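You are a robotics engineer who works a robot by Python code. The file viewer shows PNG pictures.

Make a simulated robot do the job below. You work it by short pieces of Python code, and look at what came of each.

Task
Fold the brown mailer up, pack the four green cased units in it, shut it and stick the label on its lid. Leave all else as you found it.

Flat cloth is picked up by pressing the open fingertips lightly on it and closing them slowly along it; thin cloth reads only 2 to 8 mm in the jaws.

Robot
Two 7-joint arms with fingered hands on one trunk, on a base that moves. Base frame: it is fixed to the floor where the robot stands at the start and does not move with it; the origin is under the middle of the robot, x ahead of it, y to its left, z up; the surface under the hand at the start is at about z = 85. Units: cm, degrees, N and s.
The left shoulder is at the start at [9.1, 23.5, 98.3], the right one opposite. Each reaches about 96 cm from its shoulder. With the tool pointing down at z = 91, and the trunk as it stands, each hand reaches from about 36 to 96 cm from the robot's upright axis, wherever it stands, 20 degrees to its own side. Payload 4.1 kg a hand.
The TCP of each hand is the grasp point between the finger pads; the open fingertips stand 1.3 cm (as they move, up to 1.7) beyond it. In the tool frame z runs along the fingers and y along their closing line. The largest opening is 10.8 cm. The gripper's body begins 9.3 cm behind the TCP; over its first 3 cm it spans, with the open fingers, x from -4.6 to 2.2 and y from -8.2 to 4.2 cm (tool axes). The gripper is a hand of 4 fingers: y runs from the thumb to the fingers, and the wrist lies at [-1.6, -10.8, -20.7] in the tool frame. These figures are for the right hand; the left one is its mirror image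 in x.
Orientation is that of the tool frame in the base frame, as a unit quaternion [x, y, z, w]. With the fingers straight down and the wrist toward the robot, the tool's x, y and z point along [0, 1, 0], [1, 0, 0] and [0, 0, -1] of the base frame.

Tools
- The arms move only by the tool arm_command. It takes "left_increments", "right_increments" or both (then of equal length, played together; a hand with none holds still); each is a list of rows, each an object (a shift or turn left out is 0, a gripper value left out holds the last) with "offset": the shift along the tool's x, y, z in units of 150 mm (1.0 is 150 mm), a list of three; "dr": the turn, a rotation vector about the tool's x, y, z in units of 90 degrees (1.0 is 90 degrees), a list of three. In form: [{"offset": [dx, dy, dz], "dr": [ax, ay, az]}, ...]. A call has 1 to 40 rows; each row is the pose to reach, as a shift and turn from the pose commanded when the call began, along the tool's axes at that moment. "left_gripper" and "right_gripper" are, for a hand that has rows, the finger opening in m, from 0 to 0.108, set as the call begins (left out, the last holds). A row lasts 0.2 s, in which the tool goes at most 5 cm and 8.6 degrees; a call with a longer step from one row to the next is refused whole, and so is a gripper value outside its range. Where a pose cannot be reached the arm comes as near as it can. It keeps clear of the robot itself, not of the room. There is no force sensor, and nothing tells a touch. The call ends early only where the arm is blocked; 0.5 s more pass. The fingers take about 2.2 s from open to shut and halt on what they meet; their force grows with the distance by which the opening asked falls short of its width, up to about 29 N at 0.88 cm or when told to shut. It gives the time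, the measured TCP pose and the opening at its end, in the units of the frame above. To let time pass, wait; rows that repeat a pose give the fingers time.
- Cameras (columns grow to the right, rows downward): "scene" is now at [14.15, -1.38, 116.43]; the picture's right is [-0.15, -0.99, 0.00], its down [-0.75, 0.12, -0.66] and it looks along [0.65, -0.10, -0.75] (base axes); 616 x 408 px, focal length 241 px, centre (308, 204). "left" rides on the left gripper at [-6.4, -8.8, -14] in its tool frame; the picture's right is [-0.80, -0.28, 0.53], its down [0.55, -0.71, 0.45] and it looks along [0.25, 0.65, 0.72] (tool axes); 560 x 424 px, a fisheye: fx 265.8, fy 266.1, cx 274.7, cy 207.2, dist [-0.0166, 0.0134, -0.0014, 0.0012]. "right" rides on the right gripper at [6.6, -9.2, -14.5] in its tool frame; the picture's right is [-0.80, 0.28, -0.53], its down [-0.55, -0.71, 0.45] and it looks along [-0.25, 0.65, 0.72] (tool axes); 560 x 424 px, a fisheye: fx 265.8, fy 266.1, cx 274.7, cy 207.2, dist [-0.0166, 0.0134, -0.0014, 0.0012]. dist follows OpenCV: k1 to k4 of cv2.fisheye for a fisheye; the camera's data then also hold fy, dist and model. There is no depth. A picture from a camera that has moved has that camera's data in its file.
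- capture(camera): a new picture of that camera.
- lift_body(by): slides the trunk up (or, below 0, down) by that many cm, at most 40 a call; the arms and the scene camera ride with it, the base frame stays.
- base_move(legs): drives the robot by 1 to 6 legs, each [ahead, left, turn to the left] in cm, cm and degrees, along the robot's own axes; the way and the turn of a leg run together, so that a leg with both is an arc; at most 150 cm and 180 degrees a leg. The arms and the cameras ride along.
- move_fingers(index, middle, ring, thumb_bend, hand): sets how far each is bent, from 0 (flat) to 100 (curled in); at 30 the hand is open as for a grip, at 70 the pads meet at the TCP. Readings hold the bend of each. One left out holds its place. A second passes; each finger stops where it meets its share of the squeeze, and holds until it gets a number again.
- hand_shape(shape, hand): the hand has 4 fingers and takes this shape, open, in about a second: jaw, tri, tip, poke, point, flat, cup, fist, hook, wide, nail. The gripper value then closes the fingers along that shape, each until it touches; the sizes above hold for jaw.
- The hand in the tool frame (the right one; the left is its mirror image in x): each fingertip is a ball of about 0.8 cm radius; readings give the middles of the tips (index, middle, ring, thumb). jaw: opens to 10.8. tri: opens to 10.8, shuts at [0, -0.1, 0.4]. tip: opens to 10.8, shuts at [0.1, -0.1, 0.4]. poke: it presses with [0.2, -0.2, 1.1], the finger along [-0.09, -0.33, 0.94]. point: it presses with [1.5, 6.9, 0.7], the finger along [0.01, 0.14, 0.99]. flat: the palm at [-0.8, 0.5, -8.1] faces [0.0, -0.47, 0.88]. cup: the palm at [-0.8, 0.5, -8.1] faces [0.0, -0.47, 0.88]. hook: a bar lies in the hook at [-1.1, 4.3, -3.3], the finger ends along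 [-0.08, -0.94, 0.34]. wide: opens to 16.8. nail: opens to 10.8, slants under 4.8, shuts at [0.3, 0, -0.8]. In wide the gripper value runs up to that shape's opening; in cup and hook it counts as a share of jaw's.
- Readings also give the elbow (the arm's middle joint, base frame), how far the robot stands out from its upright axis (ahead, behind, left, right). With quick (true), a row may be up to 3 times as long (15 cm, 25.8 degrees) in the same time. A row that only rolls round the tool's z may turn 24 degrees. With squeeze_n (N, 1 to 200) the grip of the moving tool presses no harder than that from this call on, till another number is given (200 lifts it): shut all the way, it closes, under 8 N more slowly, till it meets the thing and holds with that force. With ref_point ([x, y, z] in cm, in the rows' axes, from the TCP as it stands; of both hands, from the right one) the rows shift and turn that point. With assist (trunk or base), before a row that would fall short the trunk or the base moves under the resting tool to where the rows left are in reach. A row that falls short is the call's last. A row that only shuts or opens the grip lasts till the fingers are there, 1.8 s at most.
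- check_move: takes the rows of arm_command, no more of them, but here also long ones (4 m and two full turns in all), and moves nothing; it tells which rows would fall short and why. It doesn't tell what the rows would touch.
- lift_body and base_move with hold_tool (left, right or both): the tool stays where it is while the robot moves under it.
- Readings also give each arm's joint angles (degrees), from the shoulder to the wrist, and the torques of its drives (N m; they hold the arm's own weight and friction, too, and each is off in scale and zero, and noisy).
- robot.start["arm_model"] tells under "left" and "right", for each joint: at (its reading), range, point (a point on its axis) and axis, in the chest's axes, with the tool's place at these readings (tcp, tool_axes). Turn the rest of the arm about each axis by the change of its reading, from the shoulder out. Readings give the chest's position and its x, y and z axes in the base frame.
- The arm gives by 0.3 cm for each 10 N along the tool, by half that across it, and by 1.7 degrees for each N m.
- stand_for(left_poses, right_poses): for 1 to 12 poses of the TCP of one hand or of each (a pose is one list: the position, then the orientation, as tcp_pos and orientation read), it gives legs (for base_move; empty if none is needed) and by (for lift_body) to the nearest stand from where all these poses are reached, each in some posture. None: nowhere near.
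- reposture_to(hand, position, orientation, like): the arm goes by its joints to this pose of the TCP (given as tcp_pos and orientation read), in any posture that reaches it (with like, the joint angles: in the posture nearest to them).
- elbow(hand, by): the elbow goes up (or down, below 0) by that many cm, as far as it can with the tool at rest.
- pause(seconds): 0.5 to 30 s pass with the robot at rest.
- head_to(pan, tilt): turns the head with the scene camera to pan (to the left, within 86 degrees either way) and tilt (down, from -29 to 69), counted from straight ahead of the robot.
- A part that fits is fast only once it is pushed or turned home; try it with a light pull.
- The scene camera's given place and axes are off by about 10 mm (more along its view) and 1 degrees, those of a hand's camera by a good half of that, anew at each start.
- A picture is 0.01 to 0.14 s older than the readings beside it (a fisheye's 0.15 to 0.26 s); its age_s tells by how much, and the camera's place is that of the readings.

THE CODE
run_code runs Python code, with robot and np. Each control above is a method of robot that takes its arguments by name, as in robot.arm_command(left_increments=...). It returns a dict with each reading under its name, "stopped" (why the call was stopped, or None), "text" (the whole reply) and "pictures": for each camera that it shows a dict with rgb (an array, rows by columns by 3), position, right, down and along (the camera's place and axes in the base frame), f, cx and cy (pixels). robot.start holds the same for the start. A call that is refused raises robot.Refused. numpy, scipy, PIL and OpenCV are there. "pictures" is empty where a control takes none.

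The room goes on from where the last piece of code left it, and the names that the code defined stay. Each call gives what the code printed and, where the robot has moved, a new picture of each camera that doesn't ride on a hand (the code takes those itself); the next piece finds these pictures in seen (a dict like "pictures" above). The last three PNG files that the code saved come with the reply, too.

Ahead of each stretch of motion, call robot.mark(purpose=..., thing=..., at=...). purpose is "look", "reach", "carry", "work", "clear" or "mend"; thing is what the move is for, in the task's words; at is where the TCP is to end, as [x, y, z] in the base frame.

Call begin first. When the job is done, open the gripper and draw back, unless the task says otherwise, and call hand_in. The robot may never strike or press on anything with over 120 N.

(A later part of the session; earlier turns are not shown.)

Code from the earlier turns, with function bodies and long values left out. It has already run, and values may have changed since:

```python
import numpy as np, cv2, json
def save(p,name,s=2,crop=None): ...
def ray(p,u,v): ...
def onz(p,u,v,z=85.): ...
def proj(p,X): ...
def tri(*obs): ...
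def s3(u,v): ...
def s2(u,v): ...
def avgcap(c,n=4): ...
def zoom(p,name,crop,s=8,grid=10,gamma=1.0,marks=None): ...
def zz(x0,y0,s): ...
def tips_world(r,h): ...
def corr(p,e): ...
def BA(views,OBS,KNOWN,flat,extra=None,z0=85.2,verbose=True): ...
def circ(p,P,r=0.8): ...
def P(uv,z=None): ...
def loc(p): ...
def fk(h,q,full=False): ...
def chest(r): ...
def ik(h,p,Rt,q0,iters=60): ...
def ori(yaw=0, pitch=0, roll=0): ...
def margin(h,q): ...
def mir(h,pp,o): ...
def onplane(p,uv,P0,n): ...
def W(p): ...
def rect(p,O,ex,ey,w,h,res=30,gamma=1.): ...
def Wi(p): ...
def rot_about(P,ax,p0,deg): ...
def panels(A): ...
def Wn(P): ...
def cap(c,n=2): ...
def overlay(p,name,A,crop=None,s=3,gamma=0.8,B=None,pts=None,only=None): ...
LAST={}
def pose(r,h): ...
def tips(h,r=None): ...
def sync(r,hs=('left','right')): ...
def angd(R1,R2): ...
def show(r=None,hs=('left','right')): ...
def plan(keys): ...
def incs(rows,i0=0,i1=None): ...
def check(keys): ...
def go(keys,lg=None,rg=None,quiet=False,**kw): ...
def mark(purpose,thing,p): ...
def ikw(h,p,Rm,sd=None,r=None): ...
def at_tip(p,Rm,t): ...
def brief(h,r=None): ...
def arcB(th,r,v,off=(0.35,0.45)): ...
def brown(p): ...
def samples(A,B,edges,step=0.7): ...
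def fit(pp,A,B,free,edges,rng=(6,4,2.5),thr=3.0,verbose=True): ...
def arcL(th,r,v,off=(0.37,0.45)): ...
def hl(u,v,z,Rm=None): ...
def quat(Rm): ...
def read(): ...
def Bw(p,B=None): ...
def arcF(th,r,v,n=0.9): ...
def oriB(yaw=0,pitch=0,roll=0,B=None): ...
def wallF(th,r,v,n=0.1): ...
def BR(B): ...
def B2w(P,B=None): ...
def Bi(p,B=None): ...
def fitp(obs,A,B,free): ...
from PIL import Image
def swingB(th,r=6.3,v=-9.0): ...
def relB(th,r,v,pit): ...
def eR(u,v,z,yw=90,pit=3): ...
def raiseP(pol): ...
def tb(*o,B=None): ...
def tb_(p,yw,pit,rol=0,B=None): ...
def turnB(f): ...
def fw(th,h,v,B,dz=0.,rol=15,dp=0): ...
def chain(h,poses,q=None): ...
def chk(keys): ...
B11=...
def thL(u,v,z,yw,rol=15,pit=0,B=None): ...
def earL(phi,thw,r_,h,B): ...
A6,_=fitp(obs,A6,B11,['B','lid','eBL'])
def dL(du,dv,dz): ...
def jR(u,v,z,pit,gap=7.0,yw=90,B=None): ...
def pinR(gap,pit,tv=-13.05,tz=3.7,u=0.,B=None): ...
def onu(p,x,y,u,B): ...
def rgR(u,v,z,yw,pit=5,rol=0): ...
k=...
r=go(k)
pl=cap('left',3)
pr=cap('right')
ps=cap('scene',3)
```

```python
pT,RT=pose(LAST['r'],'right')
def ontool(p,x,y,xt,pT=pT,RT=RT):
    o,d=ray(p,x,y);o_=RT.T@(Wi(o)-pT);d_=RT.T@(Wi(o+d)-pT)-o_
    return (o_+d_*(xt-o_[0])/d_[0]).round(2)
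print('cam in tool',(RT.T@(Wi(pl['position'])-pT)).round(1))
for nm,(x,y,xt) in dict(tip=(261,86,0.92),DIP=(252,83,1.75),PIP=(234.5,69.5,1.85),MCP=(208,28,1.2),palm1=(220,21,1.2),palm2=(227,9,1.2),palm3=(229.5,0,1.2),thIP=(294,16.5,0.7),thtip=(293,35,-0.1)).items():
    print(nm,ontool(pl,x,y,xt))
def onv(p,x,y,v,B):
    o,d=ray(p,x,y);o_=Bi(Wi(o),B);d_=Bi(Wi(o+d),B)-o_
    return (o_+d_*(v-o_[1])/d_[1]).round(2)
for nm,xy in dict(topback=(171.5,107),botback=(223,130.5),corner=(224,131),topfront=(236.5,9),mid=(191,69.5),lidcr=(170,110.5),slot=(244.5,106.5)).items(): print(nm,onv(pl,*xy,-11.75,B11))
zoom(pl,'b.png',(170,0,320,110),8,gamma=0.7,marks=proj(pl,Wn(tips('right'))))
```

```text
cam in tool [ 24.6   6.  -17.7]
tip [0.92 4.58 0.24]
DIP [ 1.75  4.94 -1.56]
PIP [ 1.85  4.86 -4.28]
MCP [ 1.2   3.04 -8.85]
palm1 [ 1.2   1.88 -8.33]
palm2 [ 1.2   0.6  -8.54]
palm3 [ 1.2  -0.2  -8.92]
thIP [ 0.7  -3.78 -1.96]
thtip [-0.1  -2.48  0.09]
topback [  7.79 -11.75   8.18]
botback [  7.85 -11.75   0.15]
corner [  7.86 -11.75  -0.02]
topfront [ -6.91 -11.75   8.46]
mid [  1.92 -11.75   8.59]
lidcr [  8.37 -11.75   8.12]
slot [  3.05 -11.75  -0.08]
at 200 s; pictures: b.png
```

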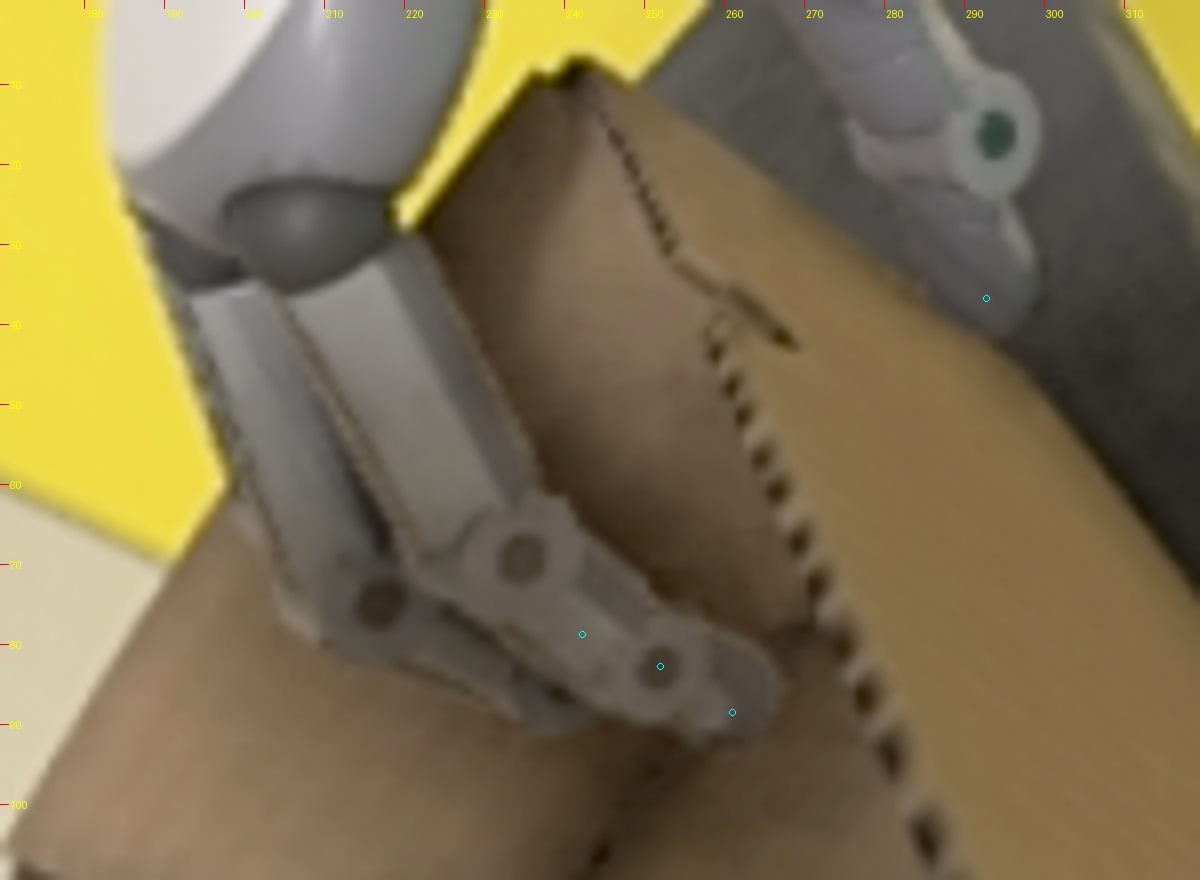

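```python
k=[{'R':rgR(-0.6,-11.7,2.3,20,1,-14)},{'R':rgR(-0.6,-11.0,2.3,20,1,-14)},{'R':rgR(-0.6,-10.3,2.4,20,1,-14)}]
r=go(k);print(r['text'][:200]);print(Bi(tips('right'),B11))
pl2=cap('left',3);ps=cap('scene',3)
zoom(pl2,'b.png',(150,0,320,150),7,gamma=0.6)
zoom(ps,'a.png',(322,132,352,172),24,gamma=0.8)
```

```text
t 201.2 stopped None
right fingers p [-10.43 -13.86  87.29] err [-0.18 -0.03  0.1 ] ang 0.3 gap 5.61 bend [40.0, 40.0, 40.0, 58.0]
   tips [[-6.61, -10.81, 86.71], [-5.75, -12.43, 87.27], [-4.8, -13.93, 88.05], [-12.29, -15.07, 87.06]] 
   q [52.6, 43.1, -69.9, 129.0, 23.6, -86.6, 57.7] tq [17.92, 6.36, 9.04, 2.34, -1.36, -0.16, -0.01] elbow [-29. -49. 102.]
time_s: 201.2
left_tcp_pos: [35.06, 3.31, 86.3]
left_orientation: [0.984, 0.098, 0.15, -0.021]
left_finger_gap: 0.19
left_shape: jaw
left_bend: [74.0, 74.0, 72.0, 55.0]
left_fingertips: [[-0.58, -1.04
[[ -1.93  -7.03   1.16]
 [ -1.35  -8.76   1.72]
 [ -0.66 -10.4    2.5 ]
 [ -8.24 -10.28   1.51]]
at 201 s; pictures: scene, b.png, a.png
```

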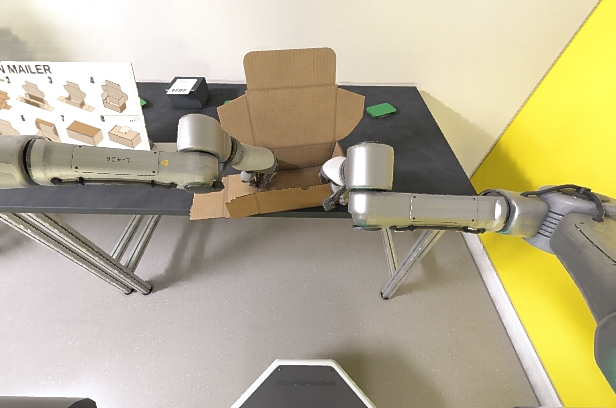

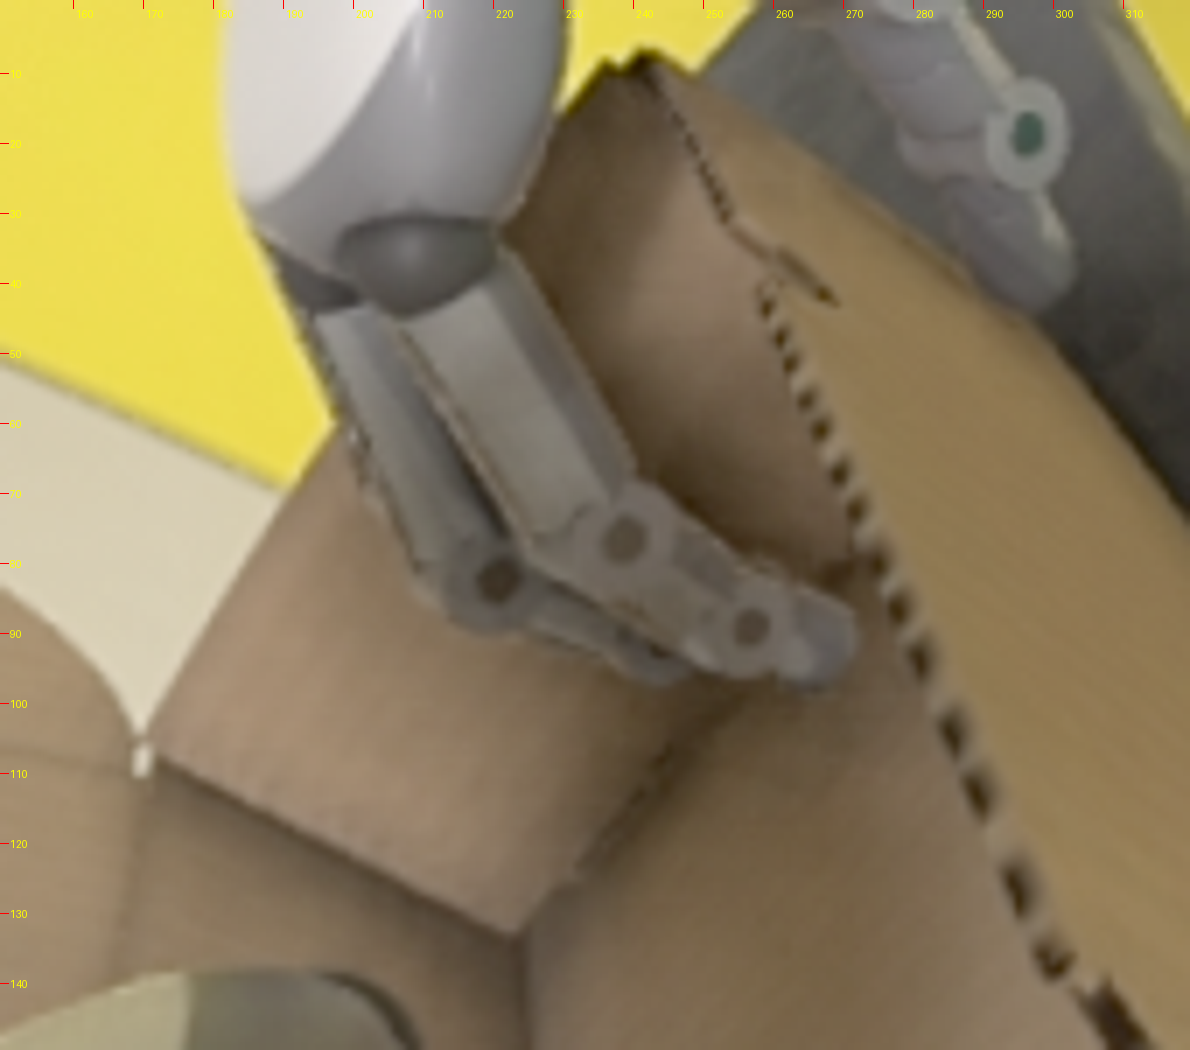

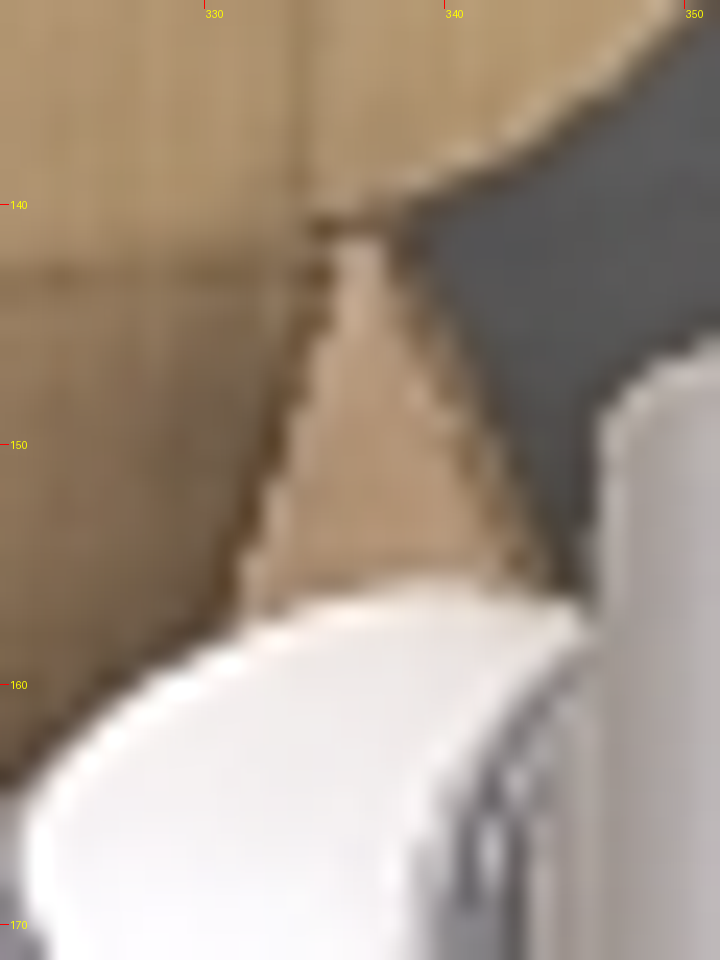

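```python
tM=(-1.0,4.8,0.36)
def mdR(u,v,z,yw=12,pit=15,rol=-8): return at_tip(Bw([u,v,z],B11),oriB(yw,pit,rol,B11),tM)
k=[{'R':mdR(-1.3,-8.9,5.1),'s':1.3}]
s_=chk(k+[{'R':mdR(-1.3,-11.4,5.1)},{'R':mdR(-1.3,-11.4,3.8)}]);print(s_)
if s_=='OK':
    r=go(k,quiet=True)
    r=robot.move_fingers(ring=0,hand='right');LAST['r']=r;show(r,['right']);print(r['right_fingertips']);print(Bi(tips('right'),B11))
    pl=cap('left',3);pr=cap('right');ps=cap('scene',3)
    overlay(ps,'a.png',A6,(280,100,400,220),9,B=B11)
    zoom(pl,'b.png',(150,0,320,150),7,gamma=0.6);overlay(pr,'c.png',A6,None,2,B=B11)
```

```text
OK
t 203.6 stopped None
right fingers p [-10.45 -13.55  89.67] err [-0.03 -0.23  0.05] ang 0.3 gap 5.56 bend [40.0, 40.0, 4.0, 58.0]
   tips [[-6.29, -11.0, 90.37], [-5.72, -12.8, 90.71], [-0.97, -12.93, 94.94], [-12.34, -14.43, 88.89]] 
   q [45.5, 43.4, -67.9, 133.0, 6.6, -85.2, 67.3] tq [16.43, 5.67, 8.71, 2.77, -1.3, -0.17, -0.04] elbow [-32. -50.  99.]
[[0.92, 4.81, 0.46], [-0.99, 4.78, 0.36], [-3.24, 10.11, -2.28], [-0.1, -2.22, 0.22]]
[[ -1.65  -7.26   4.82]
 [ -1.39  -9.13   5.16]
 [  3.28 -10.05   9.39]
 [ -8.19  -9.63   3.34]]
at 204 s; pictures: scene, a.png, b.png, c.png
```

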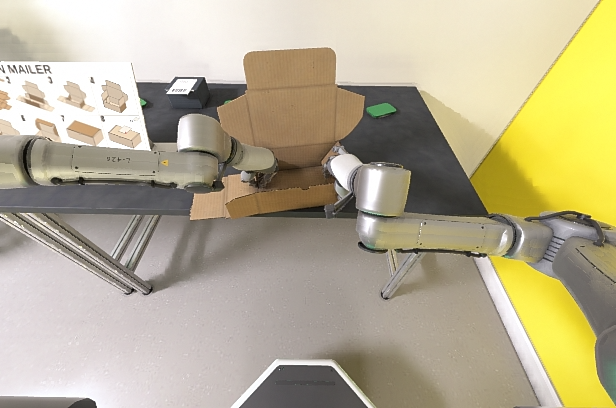

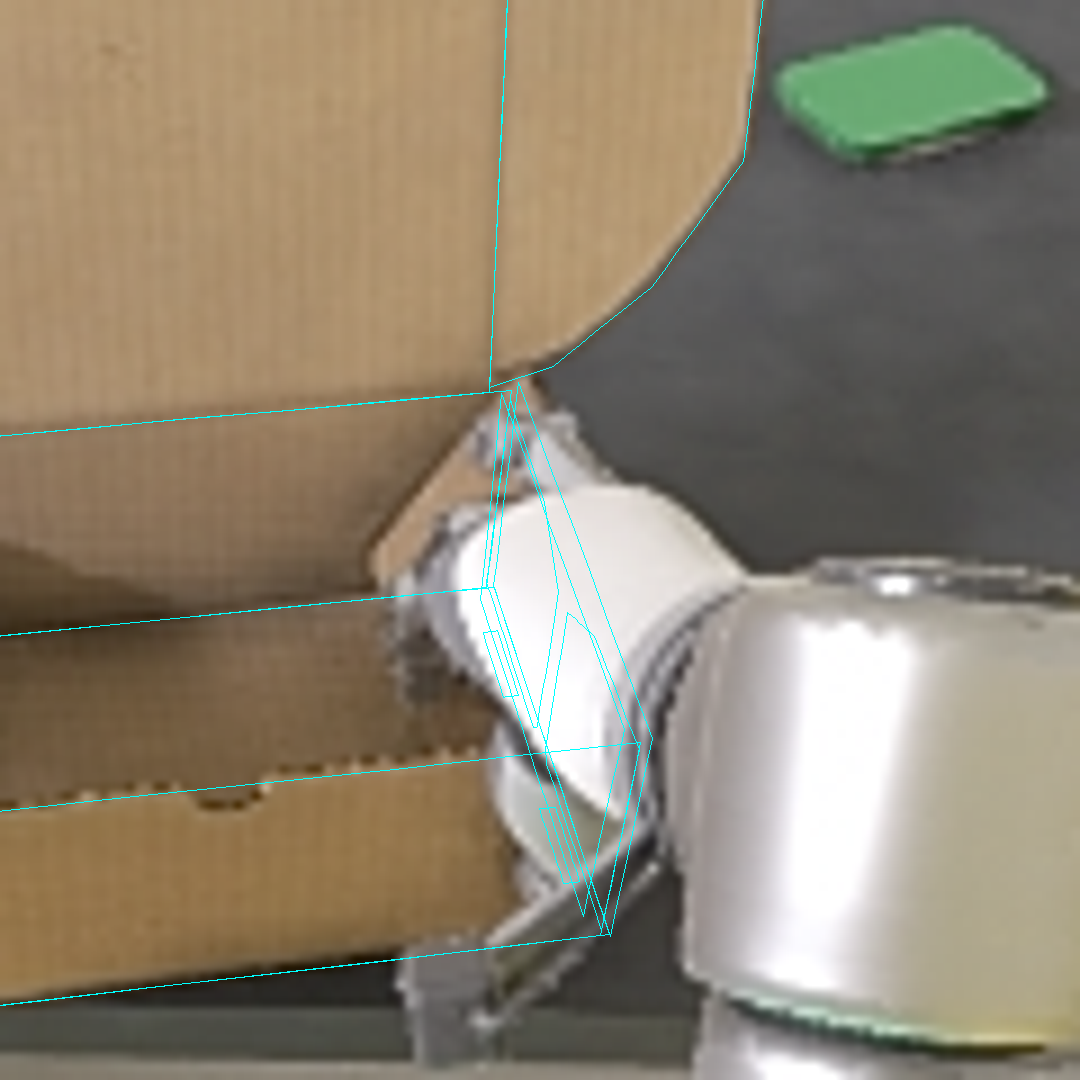

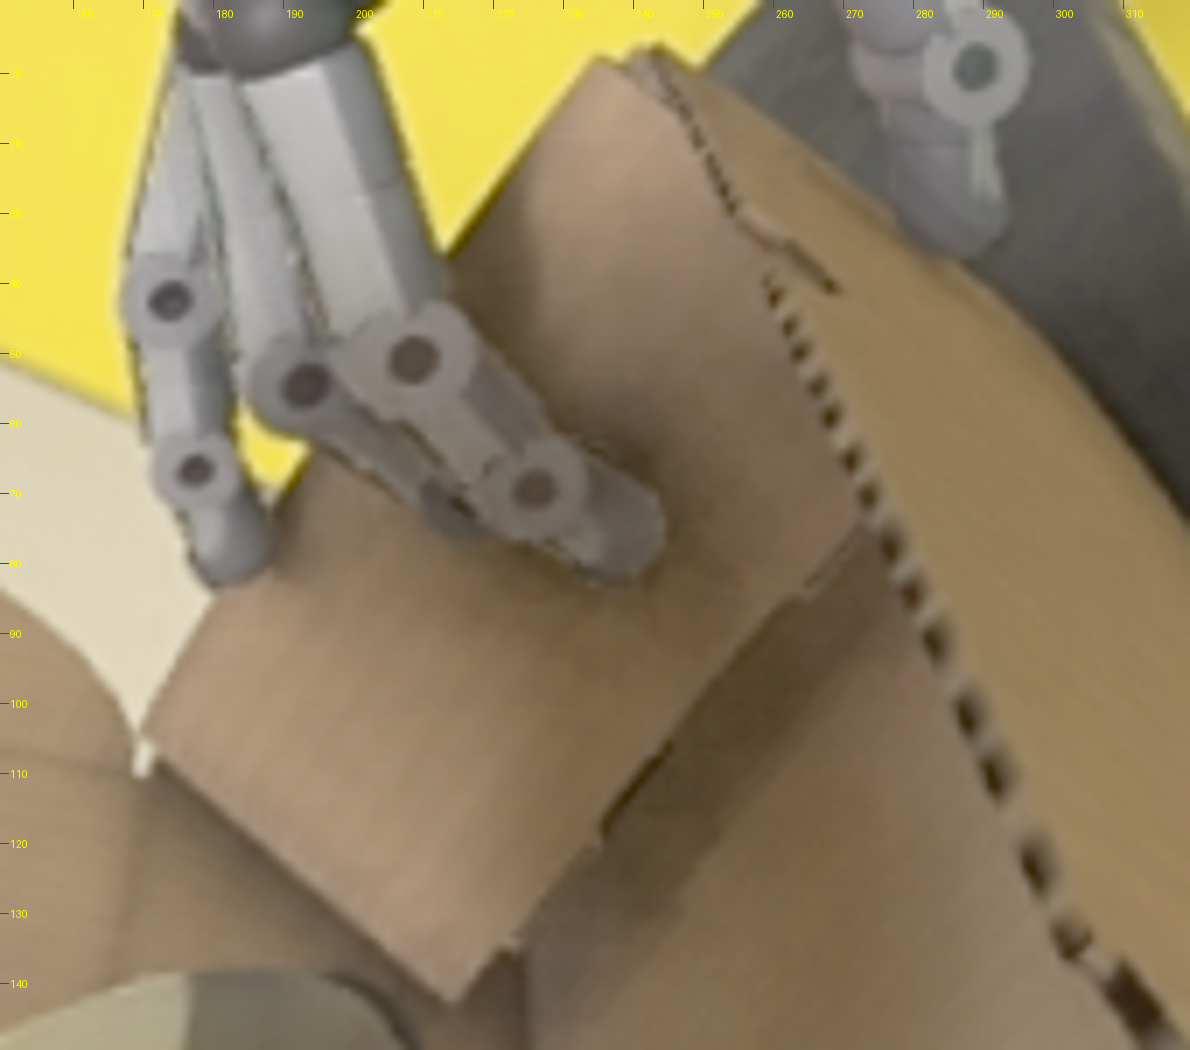

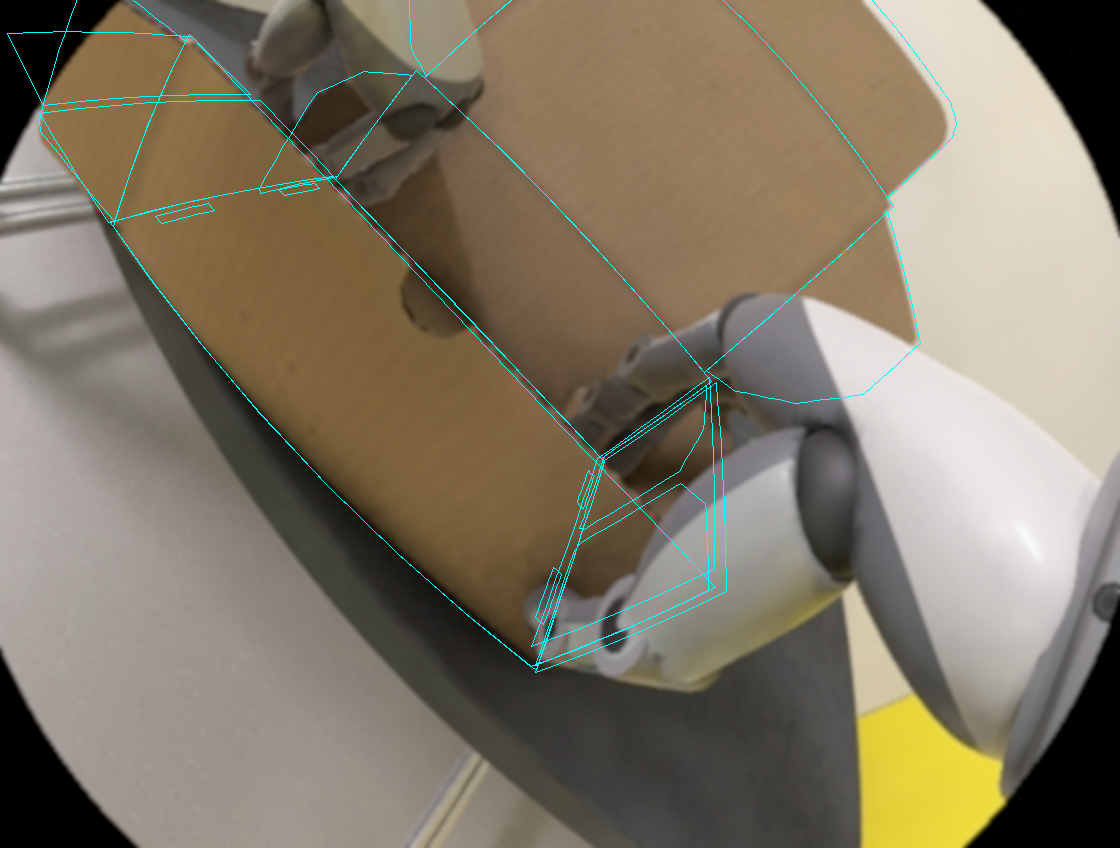

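```python
k=[{'R':mdR(-1.3,-9.9,5.4)},{'R':mdR(-1.25,-10.7,5.4)},{'R':mdR(-1.2,-11.3,5.3)}]
r=go(k);print(r['right_fingertips']);print(Bi(tips('right'),B11));brief('left')
pl=cap('left',3);pr=cap('right');ps=cap('scene',3)
zoom(ps,'a.png',(320,128,360,172),20,gamma=0.8)
zoom(pl,'b.png',(150,0,320,150),7,gamma=0.6)
```

```text
t 204.7 stopped None
right fingers p [-10.12 -15.44  89.89] err [-0.2   0.23  0.07] ang 0.3 gap 5.56 bend [40.0, 39.0, 1.0, 57.0]
   tips [[-5.98, -12.87, 90.56], [-5.31, -14.47, 90.87], [-0.4, -14.86, 95.39], [-12.02, -16.34, 89.12]] 
   q [44.3, 46.8, -66.1, 133.7, 8.2, -82.2, 66.1] tq [17.83, 9.36, 10.39, 2.07, -2.03, -0.78, -0.12] elbow [-33. -52. 100.]
[[0.92, 4.81, 0.46], [-0.84, 4.92, 0.41], [-3.45, 10.34, -2.49], [-0.1, -2.22, 0.22]]
[[ -1.65  -9.15   5.01]
 [ -1.25 -10.84   5.32]
 [  3.52 -12.05   9.84]
 [ -8.18 -11.57   3.57]]
left err [-0.17 -0.26  1.46] ang 0.70 idx [-6.42  7.25 86.19] th [-6.1   8.6  86.26] ft [-0.58, -1.04, -0.06] [0.15, -2.2, 0.11] tq [7.38, 5.48, -0.85, -0.48, 1.16, -0.82, 0.15]
at 205 s; pictures: scene, a.png, b.png
```

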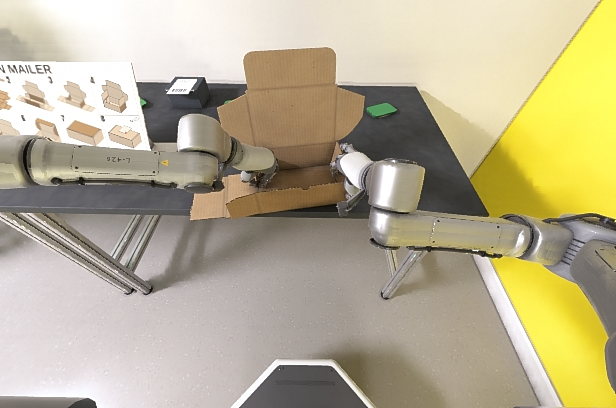

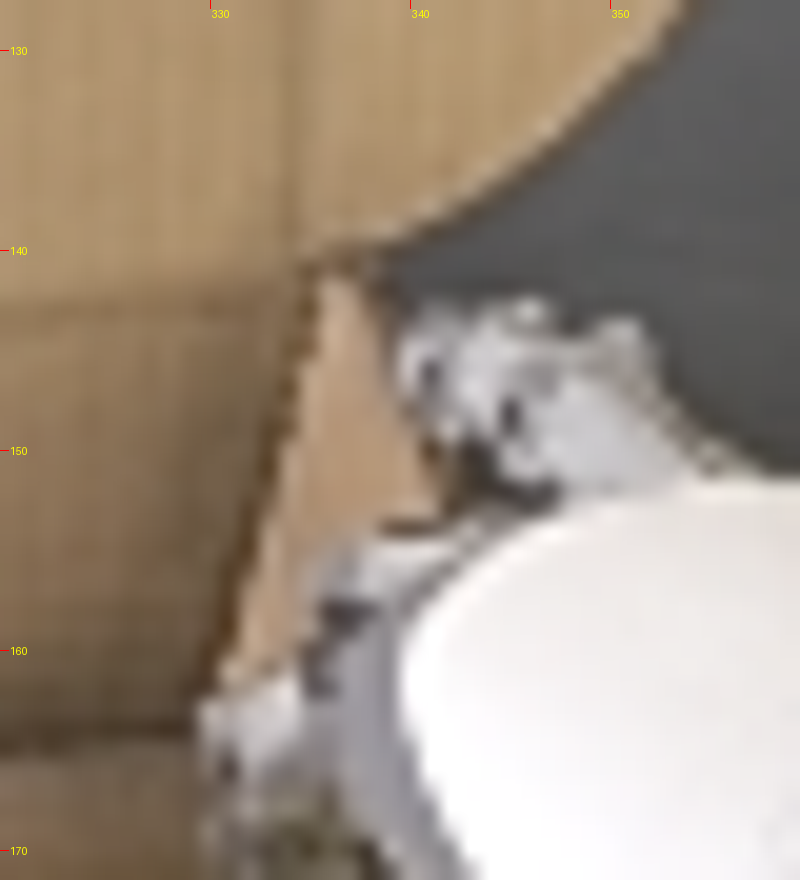

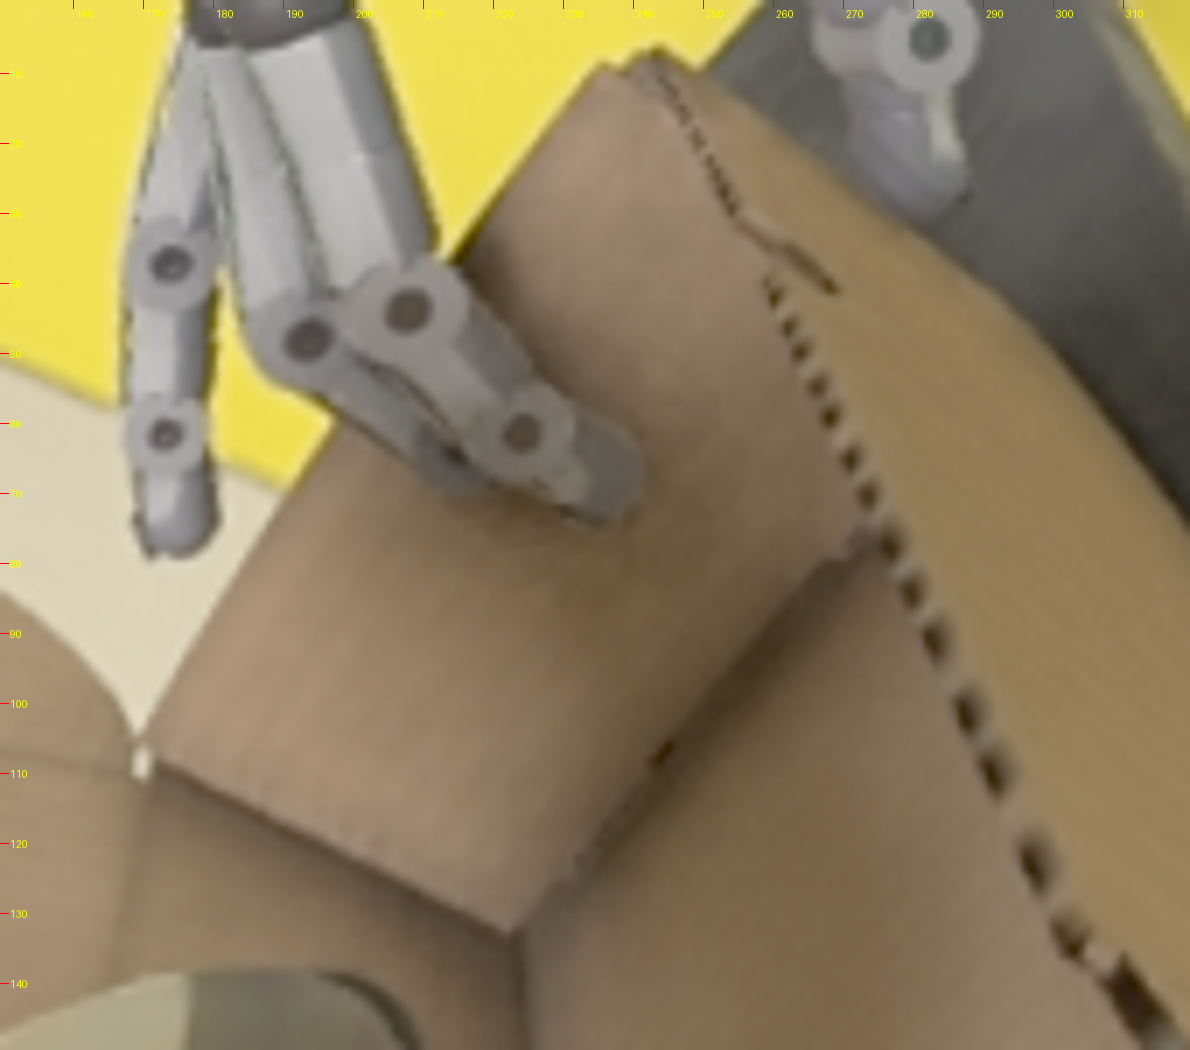

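```python
k=[{'R':mdR(-1.2,-11.6,4.9,11,15,-12)},{'R':mdR(-1.2,-11.7,4.4,10,15,-15)},{'R':mdR(-1.2,-11.7,3.9,10,15,-15)},{'R':mdR(-1.2,-11.7,3.4,10,15,-15)}]
r=go(k);print(r['right_fingertips']);print(Bi(tips('right'),B11));brief('left');print([l for l in r['text'].split('\n') if not l.startswith(('left','right','chest','head','trunk','robot','stands','time'))])
pl=cap('left',3);pr=cap('right');ps=cap('scene',3)
zoom(ps,'a.png',(320,128,360,172),20,gamma=0.8)
zoom(pl,'b.png',(150,0,320,150),7,gamma=0.6)
```

```text
t 206.0 stopped None
right fingers p [ -9.91 -15.65  88.21] err [-0.05  0.22  0.42] ang 1.1 gap 5.51 bend [40.0, 38.0, 0.0, 57.0]
   tips [[-5.66, -13.27, 88.88], [-5.01, -14.87, 89.47], [-0.29, -15.02, 94.42], [-11.81, -16.51, 87.42]] 
   q [45.2, 43.1, -71.3, 131.1, 0.8, -89.3, 66.5] tq [13.93, 8.81, 7.06, 0.05, -0.4, -1.35, -0.08] elbow [-32. -50.  99.]
[[0.92, 4.81, 0.46], [-0.89, 5.03, 0.37], [-3.51, 10.6, -2.61], [-0.1, -2.22, 0.22]]
[[ -1.4   -9.61   3.33]
 [ -1.03 -11.29   3.92]
 [  3.6  -12.23   8.87]
 [ -8.01 -11.78   1.87]]
left err [-0.17 -0.26  1.46] ang 0.70 idx [-6.42  7.25 86.19] th [-6.1   8.6  86.26] ft [-0.58, -1.04, -0.06] [0.15, -2.2, 0.11] tq [7.83, 6.07, -0.3, -0.36, 1.5, -0.87, 0.16]
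[]
at 206 s; pictures: scene, a.png, b.png
```

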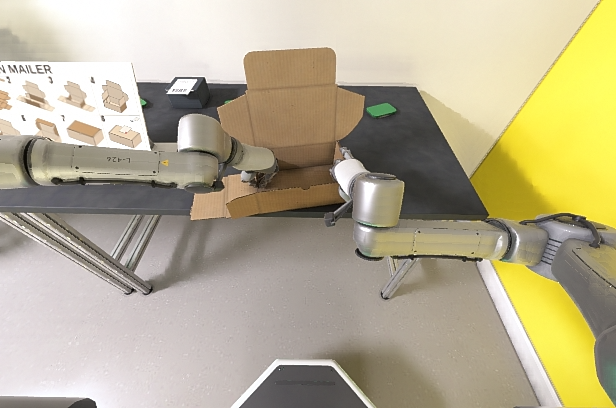

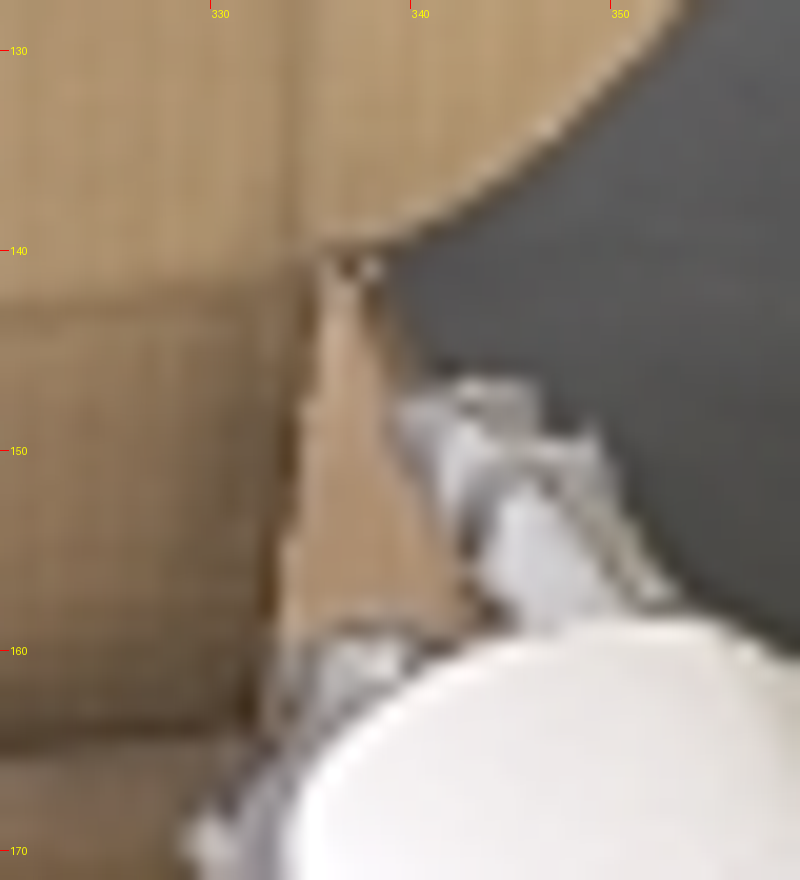

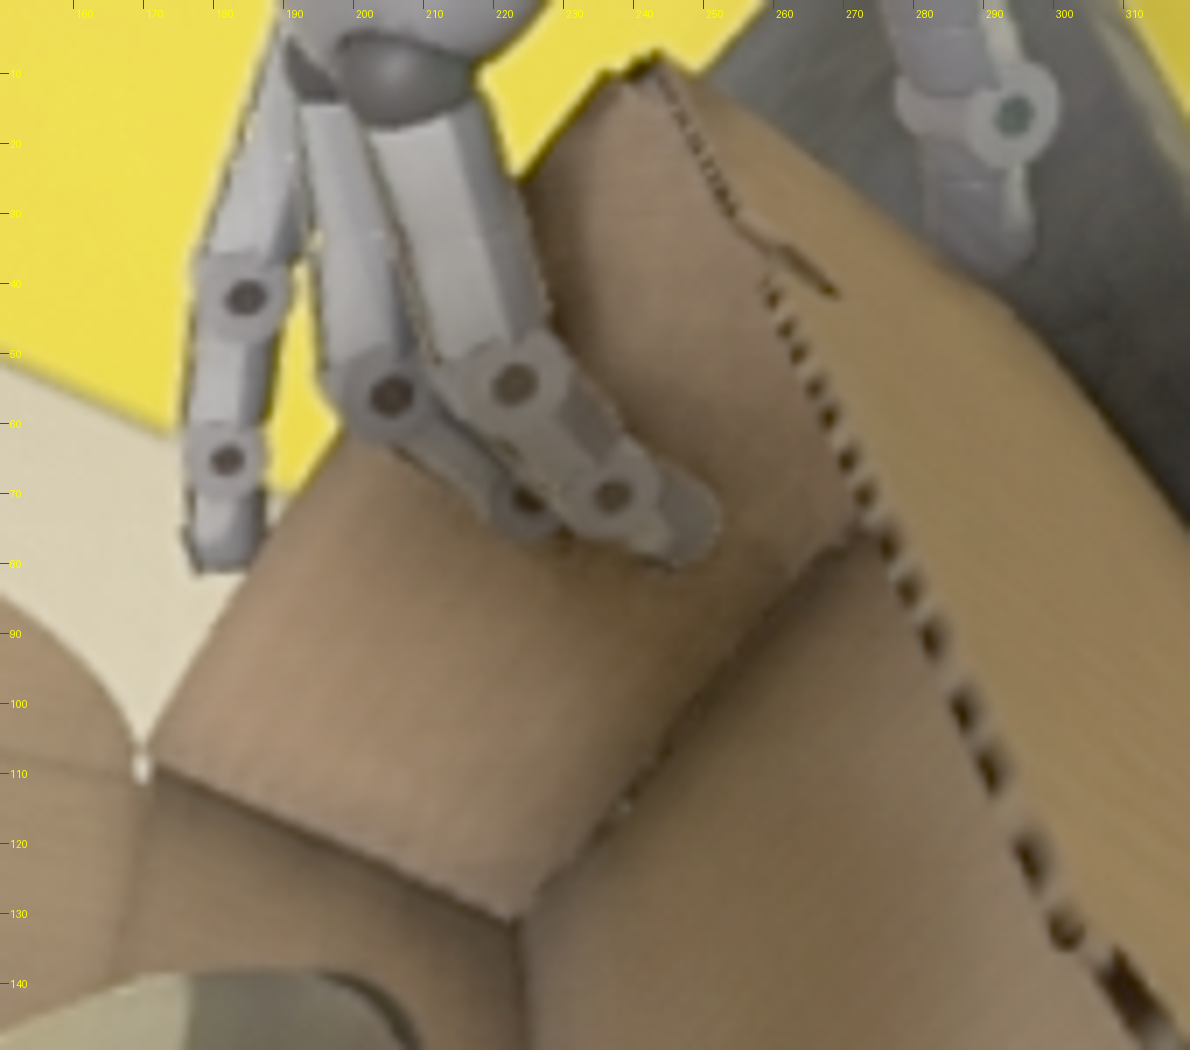

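```python
def extra(r): return [l for l in r['text'].split('\n') if not l.startswith(('left_','right_','left j','right j','chest','head','trunk','robot x','stands','time_s'))]
k=[{'R':mdR(-1.2,-11.75,2.9,10,15,-15)},{'R':mdR(-1.2,-11.75,2.3,10,15,-15)}]
r=go(k);print(r['right_fingertips']);print(Bi(tips('right'),B11));print(extra(r))
pl3=cap('left',3);ps=cap('scene',3)
zoom(ps,'a.png',(320,128,360,172),20,gamma=0.8)
zoom(pl3,'b.png',(150,0,320,150),7,gamma=0.6)
```

```text
t 206.9 stopped None
right fingers p [ -9.95 -15.61  87.31] err [-0.1   0.31  0.62] ang 2.4 gap 5.54 bend [40.0, 38.0, 0.0, 58.0]
   tips [[-5.69, -13.27, 88.09], [-5.07, -14.88, 88.69], [-0.48, -14.9, 94.08], [-11.84, -16.45, 86.47]] 
   q [44.0, 42.8, -72.0, 130.1, -2.1, -88.3, 67.1] tq [10.8, 7.32, 4.55, -0.77, 1.34, -1.02, -0.21] elbow [-32. -51.  98.]
[[0.92, 4.81, 0.46], [-0.89, 5.03, 0.37], [-3.41, 10.75, -2.95], [-0.1, -2.22, 0.22]]
[[ -1.43  -9.6    2.54]
 [ -1.09 -11.29   3.14]
 [  3.43 -12.08   8.53]
 [ -8.02 -11.71   0.92]]
[]
at 207 s; pictures: scene, a.png, b.png
```

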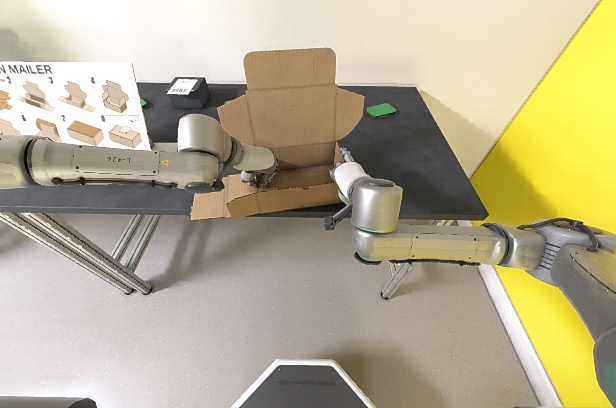

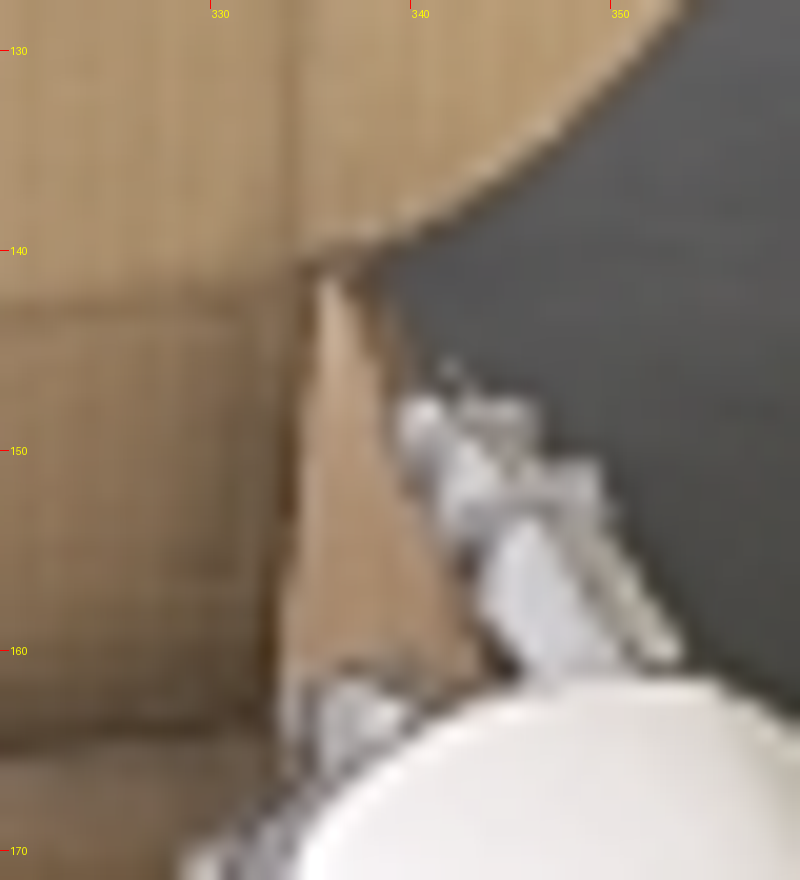

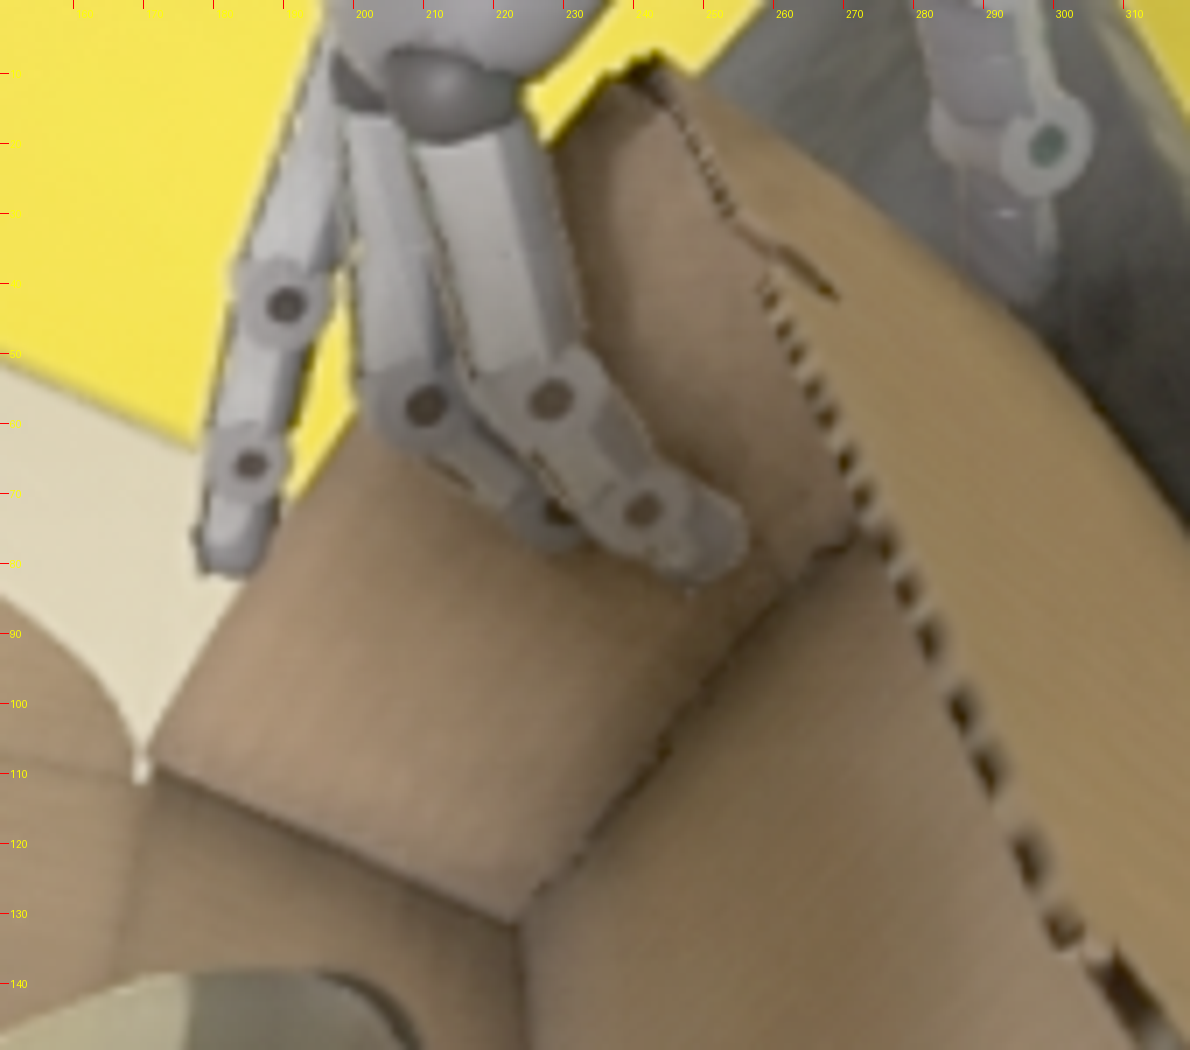

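```python
k=[{'R':mdR(-1.2,-11.5,4.0,10,15,-15)},{'R':mdR(-1.2,-11.0,5.0,10,15,-15)},{'R':mdR(-1.2,-10.0,5.2,10,15,-15)}]
mark('clear','right side wall of the mailer',k[-1]['R'][0])
r=go(k);print(Bi(tips('right'),B11));print(extra(r))
pl4=cap('left',3);ps=cap('scene',3)
zoom(ps,'a.png',(320,128,360,172),20,gamma=0.8)
zoom(pl4,'b.png',(150,0,320,150),7,gamma=0.6)
```

```text
t 208.0 stopped None
right fingers p [-10.3  -14.01  89.68] err [-0.16  0.18  0.09] ang 0.3 gap 5.56 bend [40.0, 40.0, 2.0, 58.0]
   tips [[-6.01, -11.67, 90.29], [-5.44, -13.42, 90.91], [-0.82, -13.44, 95.34], [-12.22, -14.85, 88.92]] 
   q [47.7, 40.5, -70.8, 132.1, 3.5, -94.1, 66.6] tq [17.57, 5.5, 8.77, 2.61, -1.28, -0.24, -0.08] elbow [-30. -48.  99.]
[[ -1.49  -7.97   4.74]
 [ -1.22  -9.79   5.36]
 [  3.34 -10.58   9.79]
 [ -8.14 -10.07   3.37]]
[]
at 208 s; pictures: scene, a.png, b.png
```

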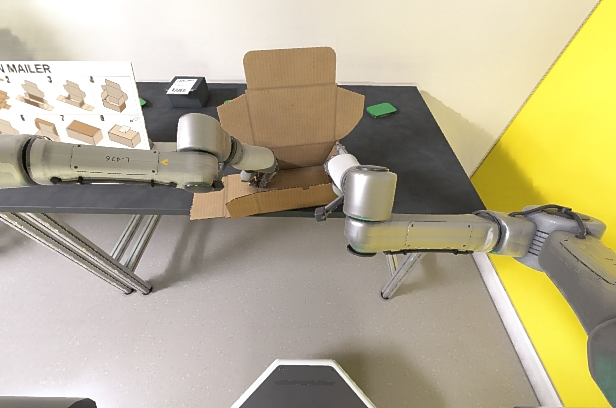

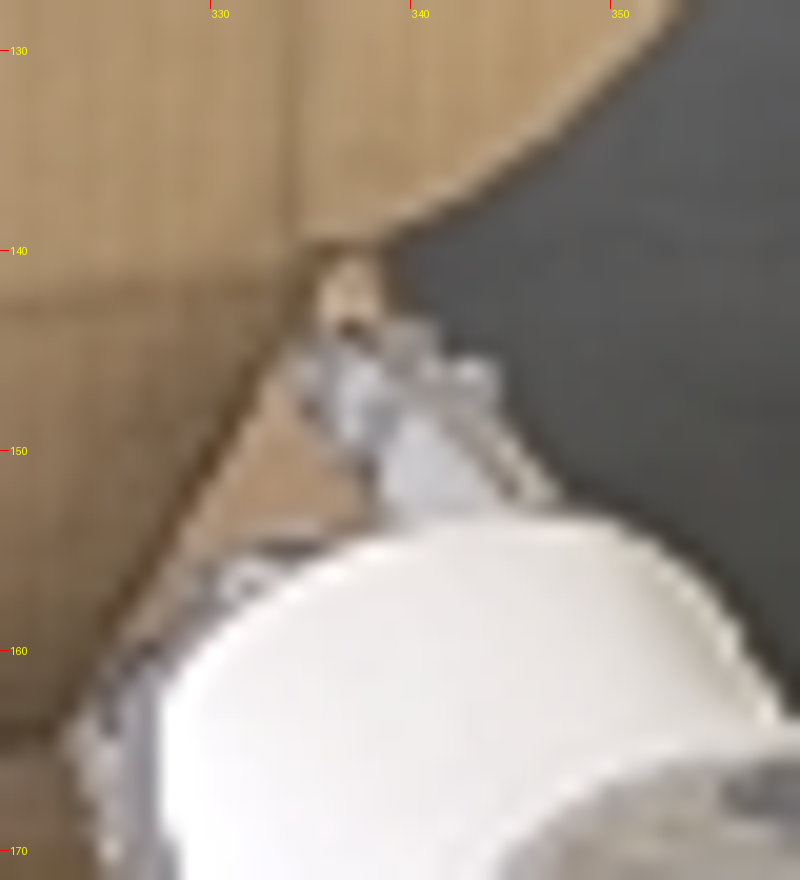

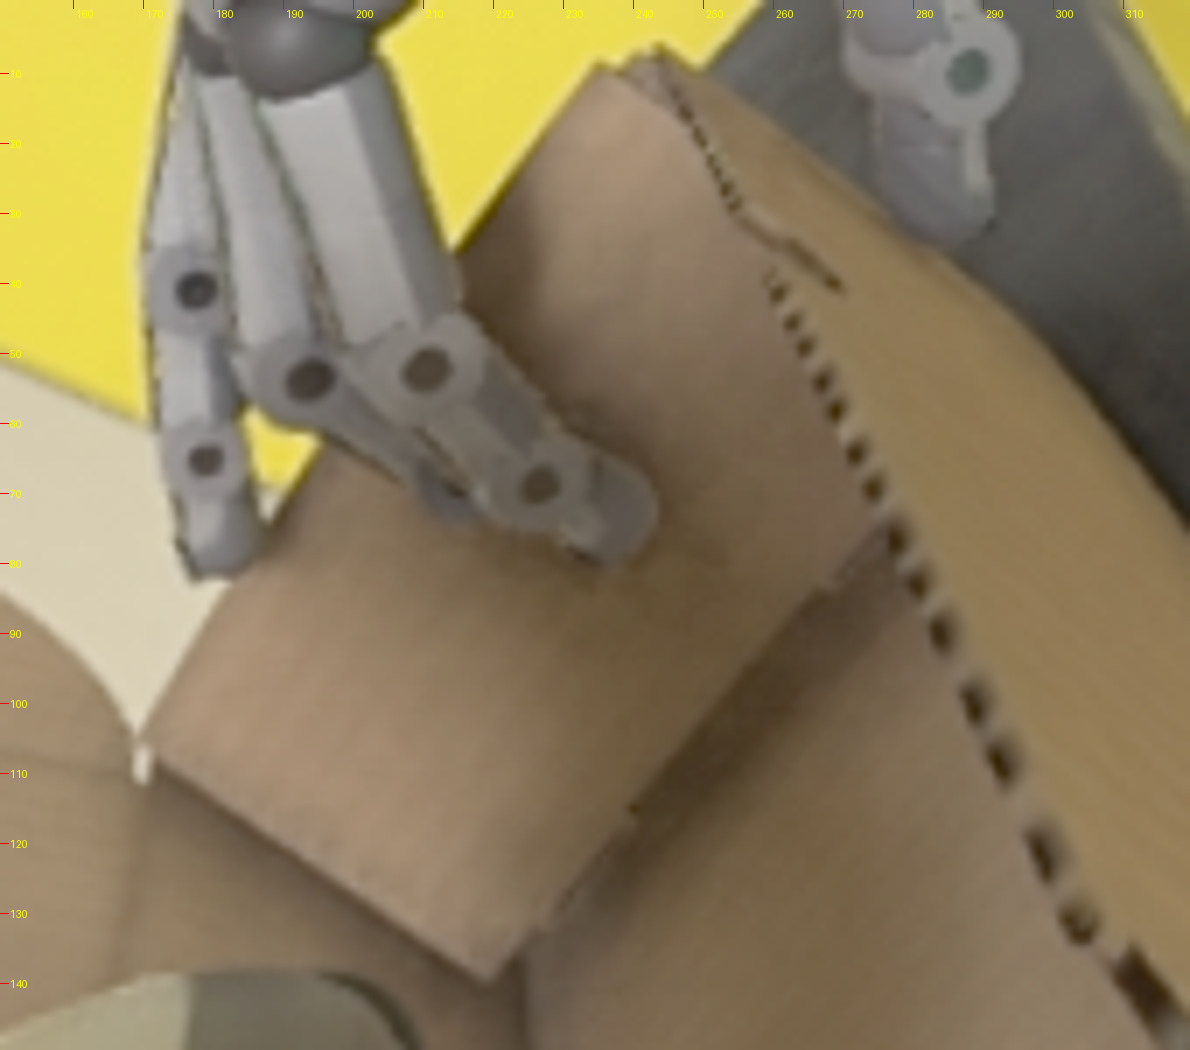

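```python
def patch(p,crop,s,g=0.5,lo=None,hi=None):
    x0,y0,x1,y1=crop;a=p['rgb'][y0:y1,x0:x1].astype(float).mean(2)
    lo=np.percentile(a,0.5) if lo is None else lo;hi=np.percentile(a,99) if hi is None else hi
    a=np.clip((a-lo)/(hi-lo),0,1)**g
    return np.array(Image.fromarray((a*255).astype(np.uint8)).resize(((x1-x0)*s,(y1-y0)*s),Image.LANCZOS))
crop=(210,68,280,145)
ims=[patch(p,crop,9,0.8,20,130) for p in (pl2,pl,pl3,pl4)]
Image.fromarray(np.vstack([np.hstack(ims[:2]),np.hstack(ims[2:])])).save('a.png')
crop=(160,0,260,120)
ims=[patch(p,crop,6,1.0,40,220) for p in (pl2,pl3)]
Image.fromarray(np.hstack(ims)).save('b.png')
```

```text
at 208 s; pictures: a.png, b.png
```

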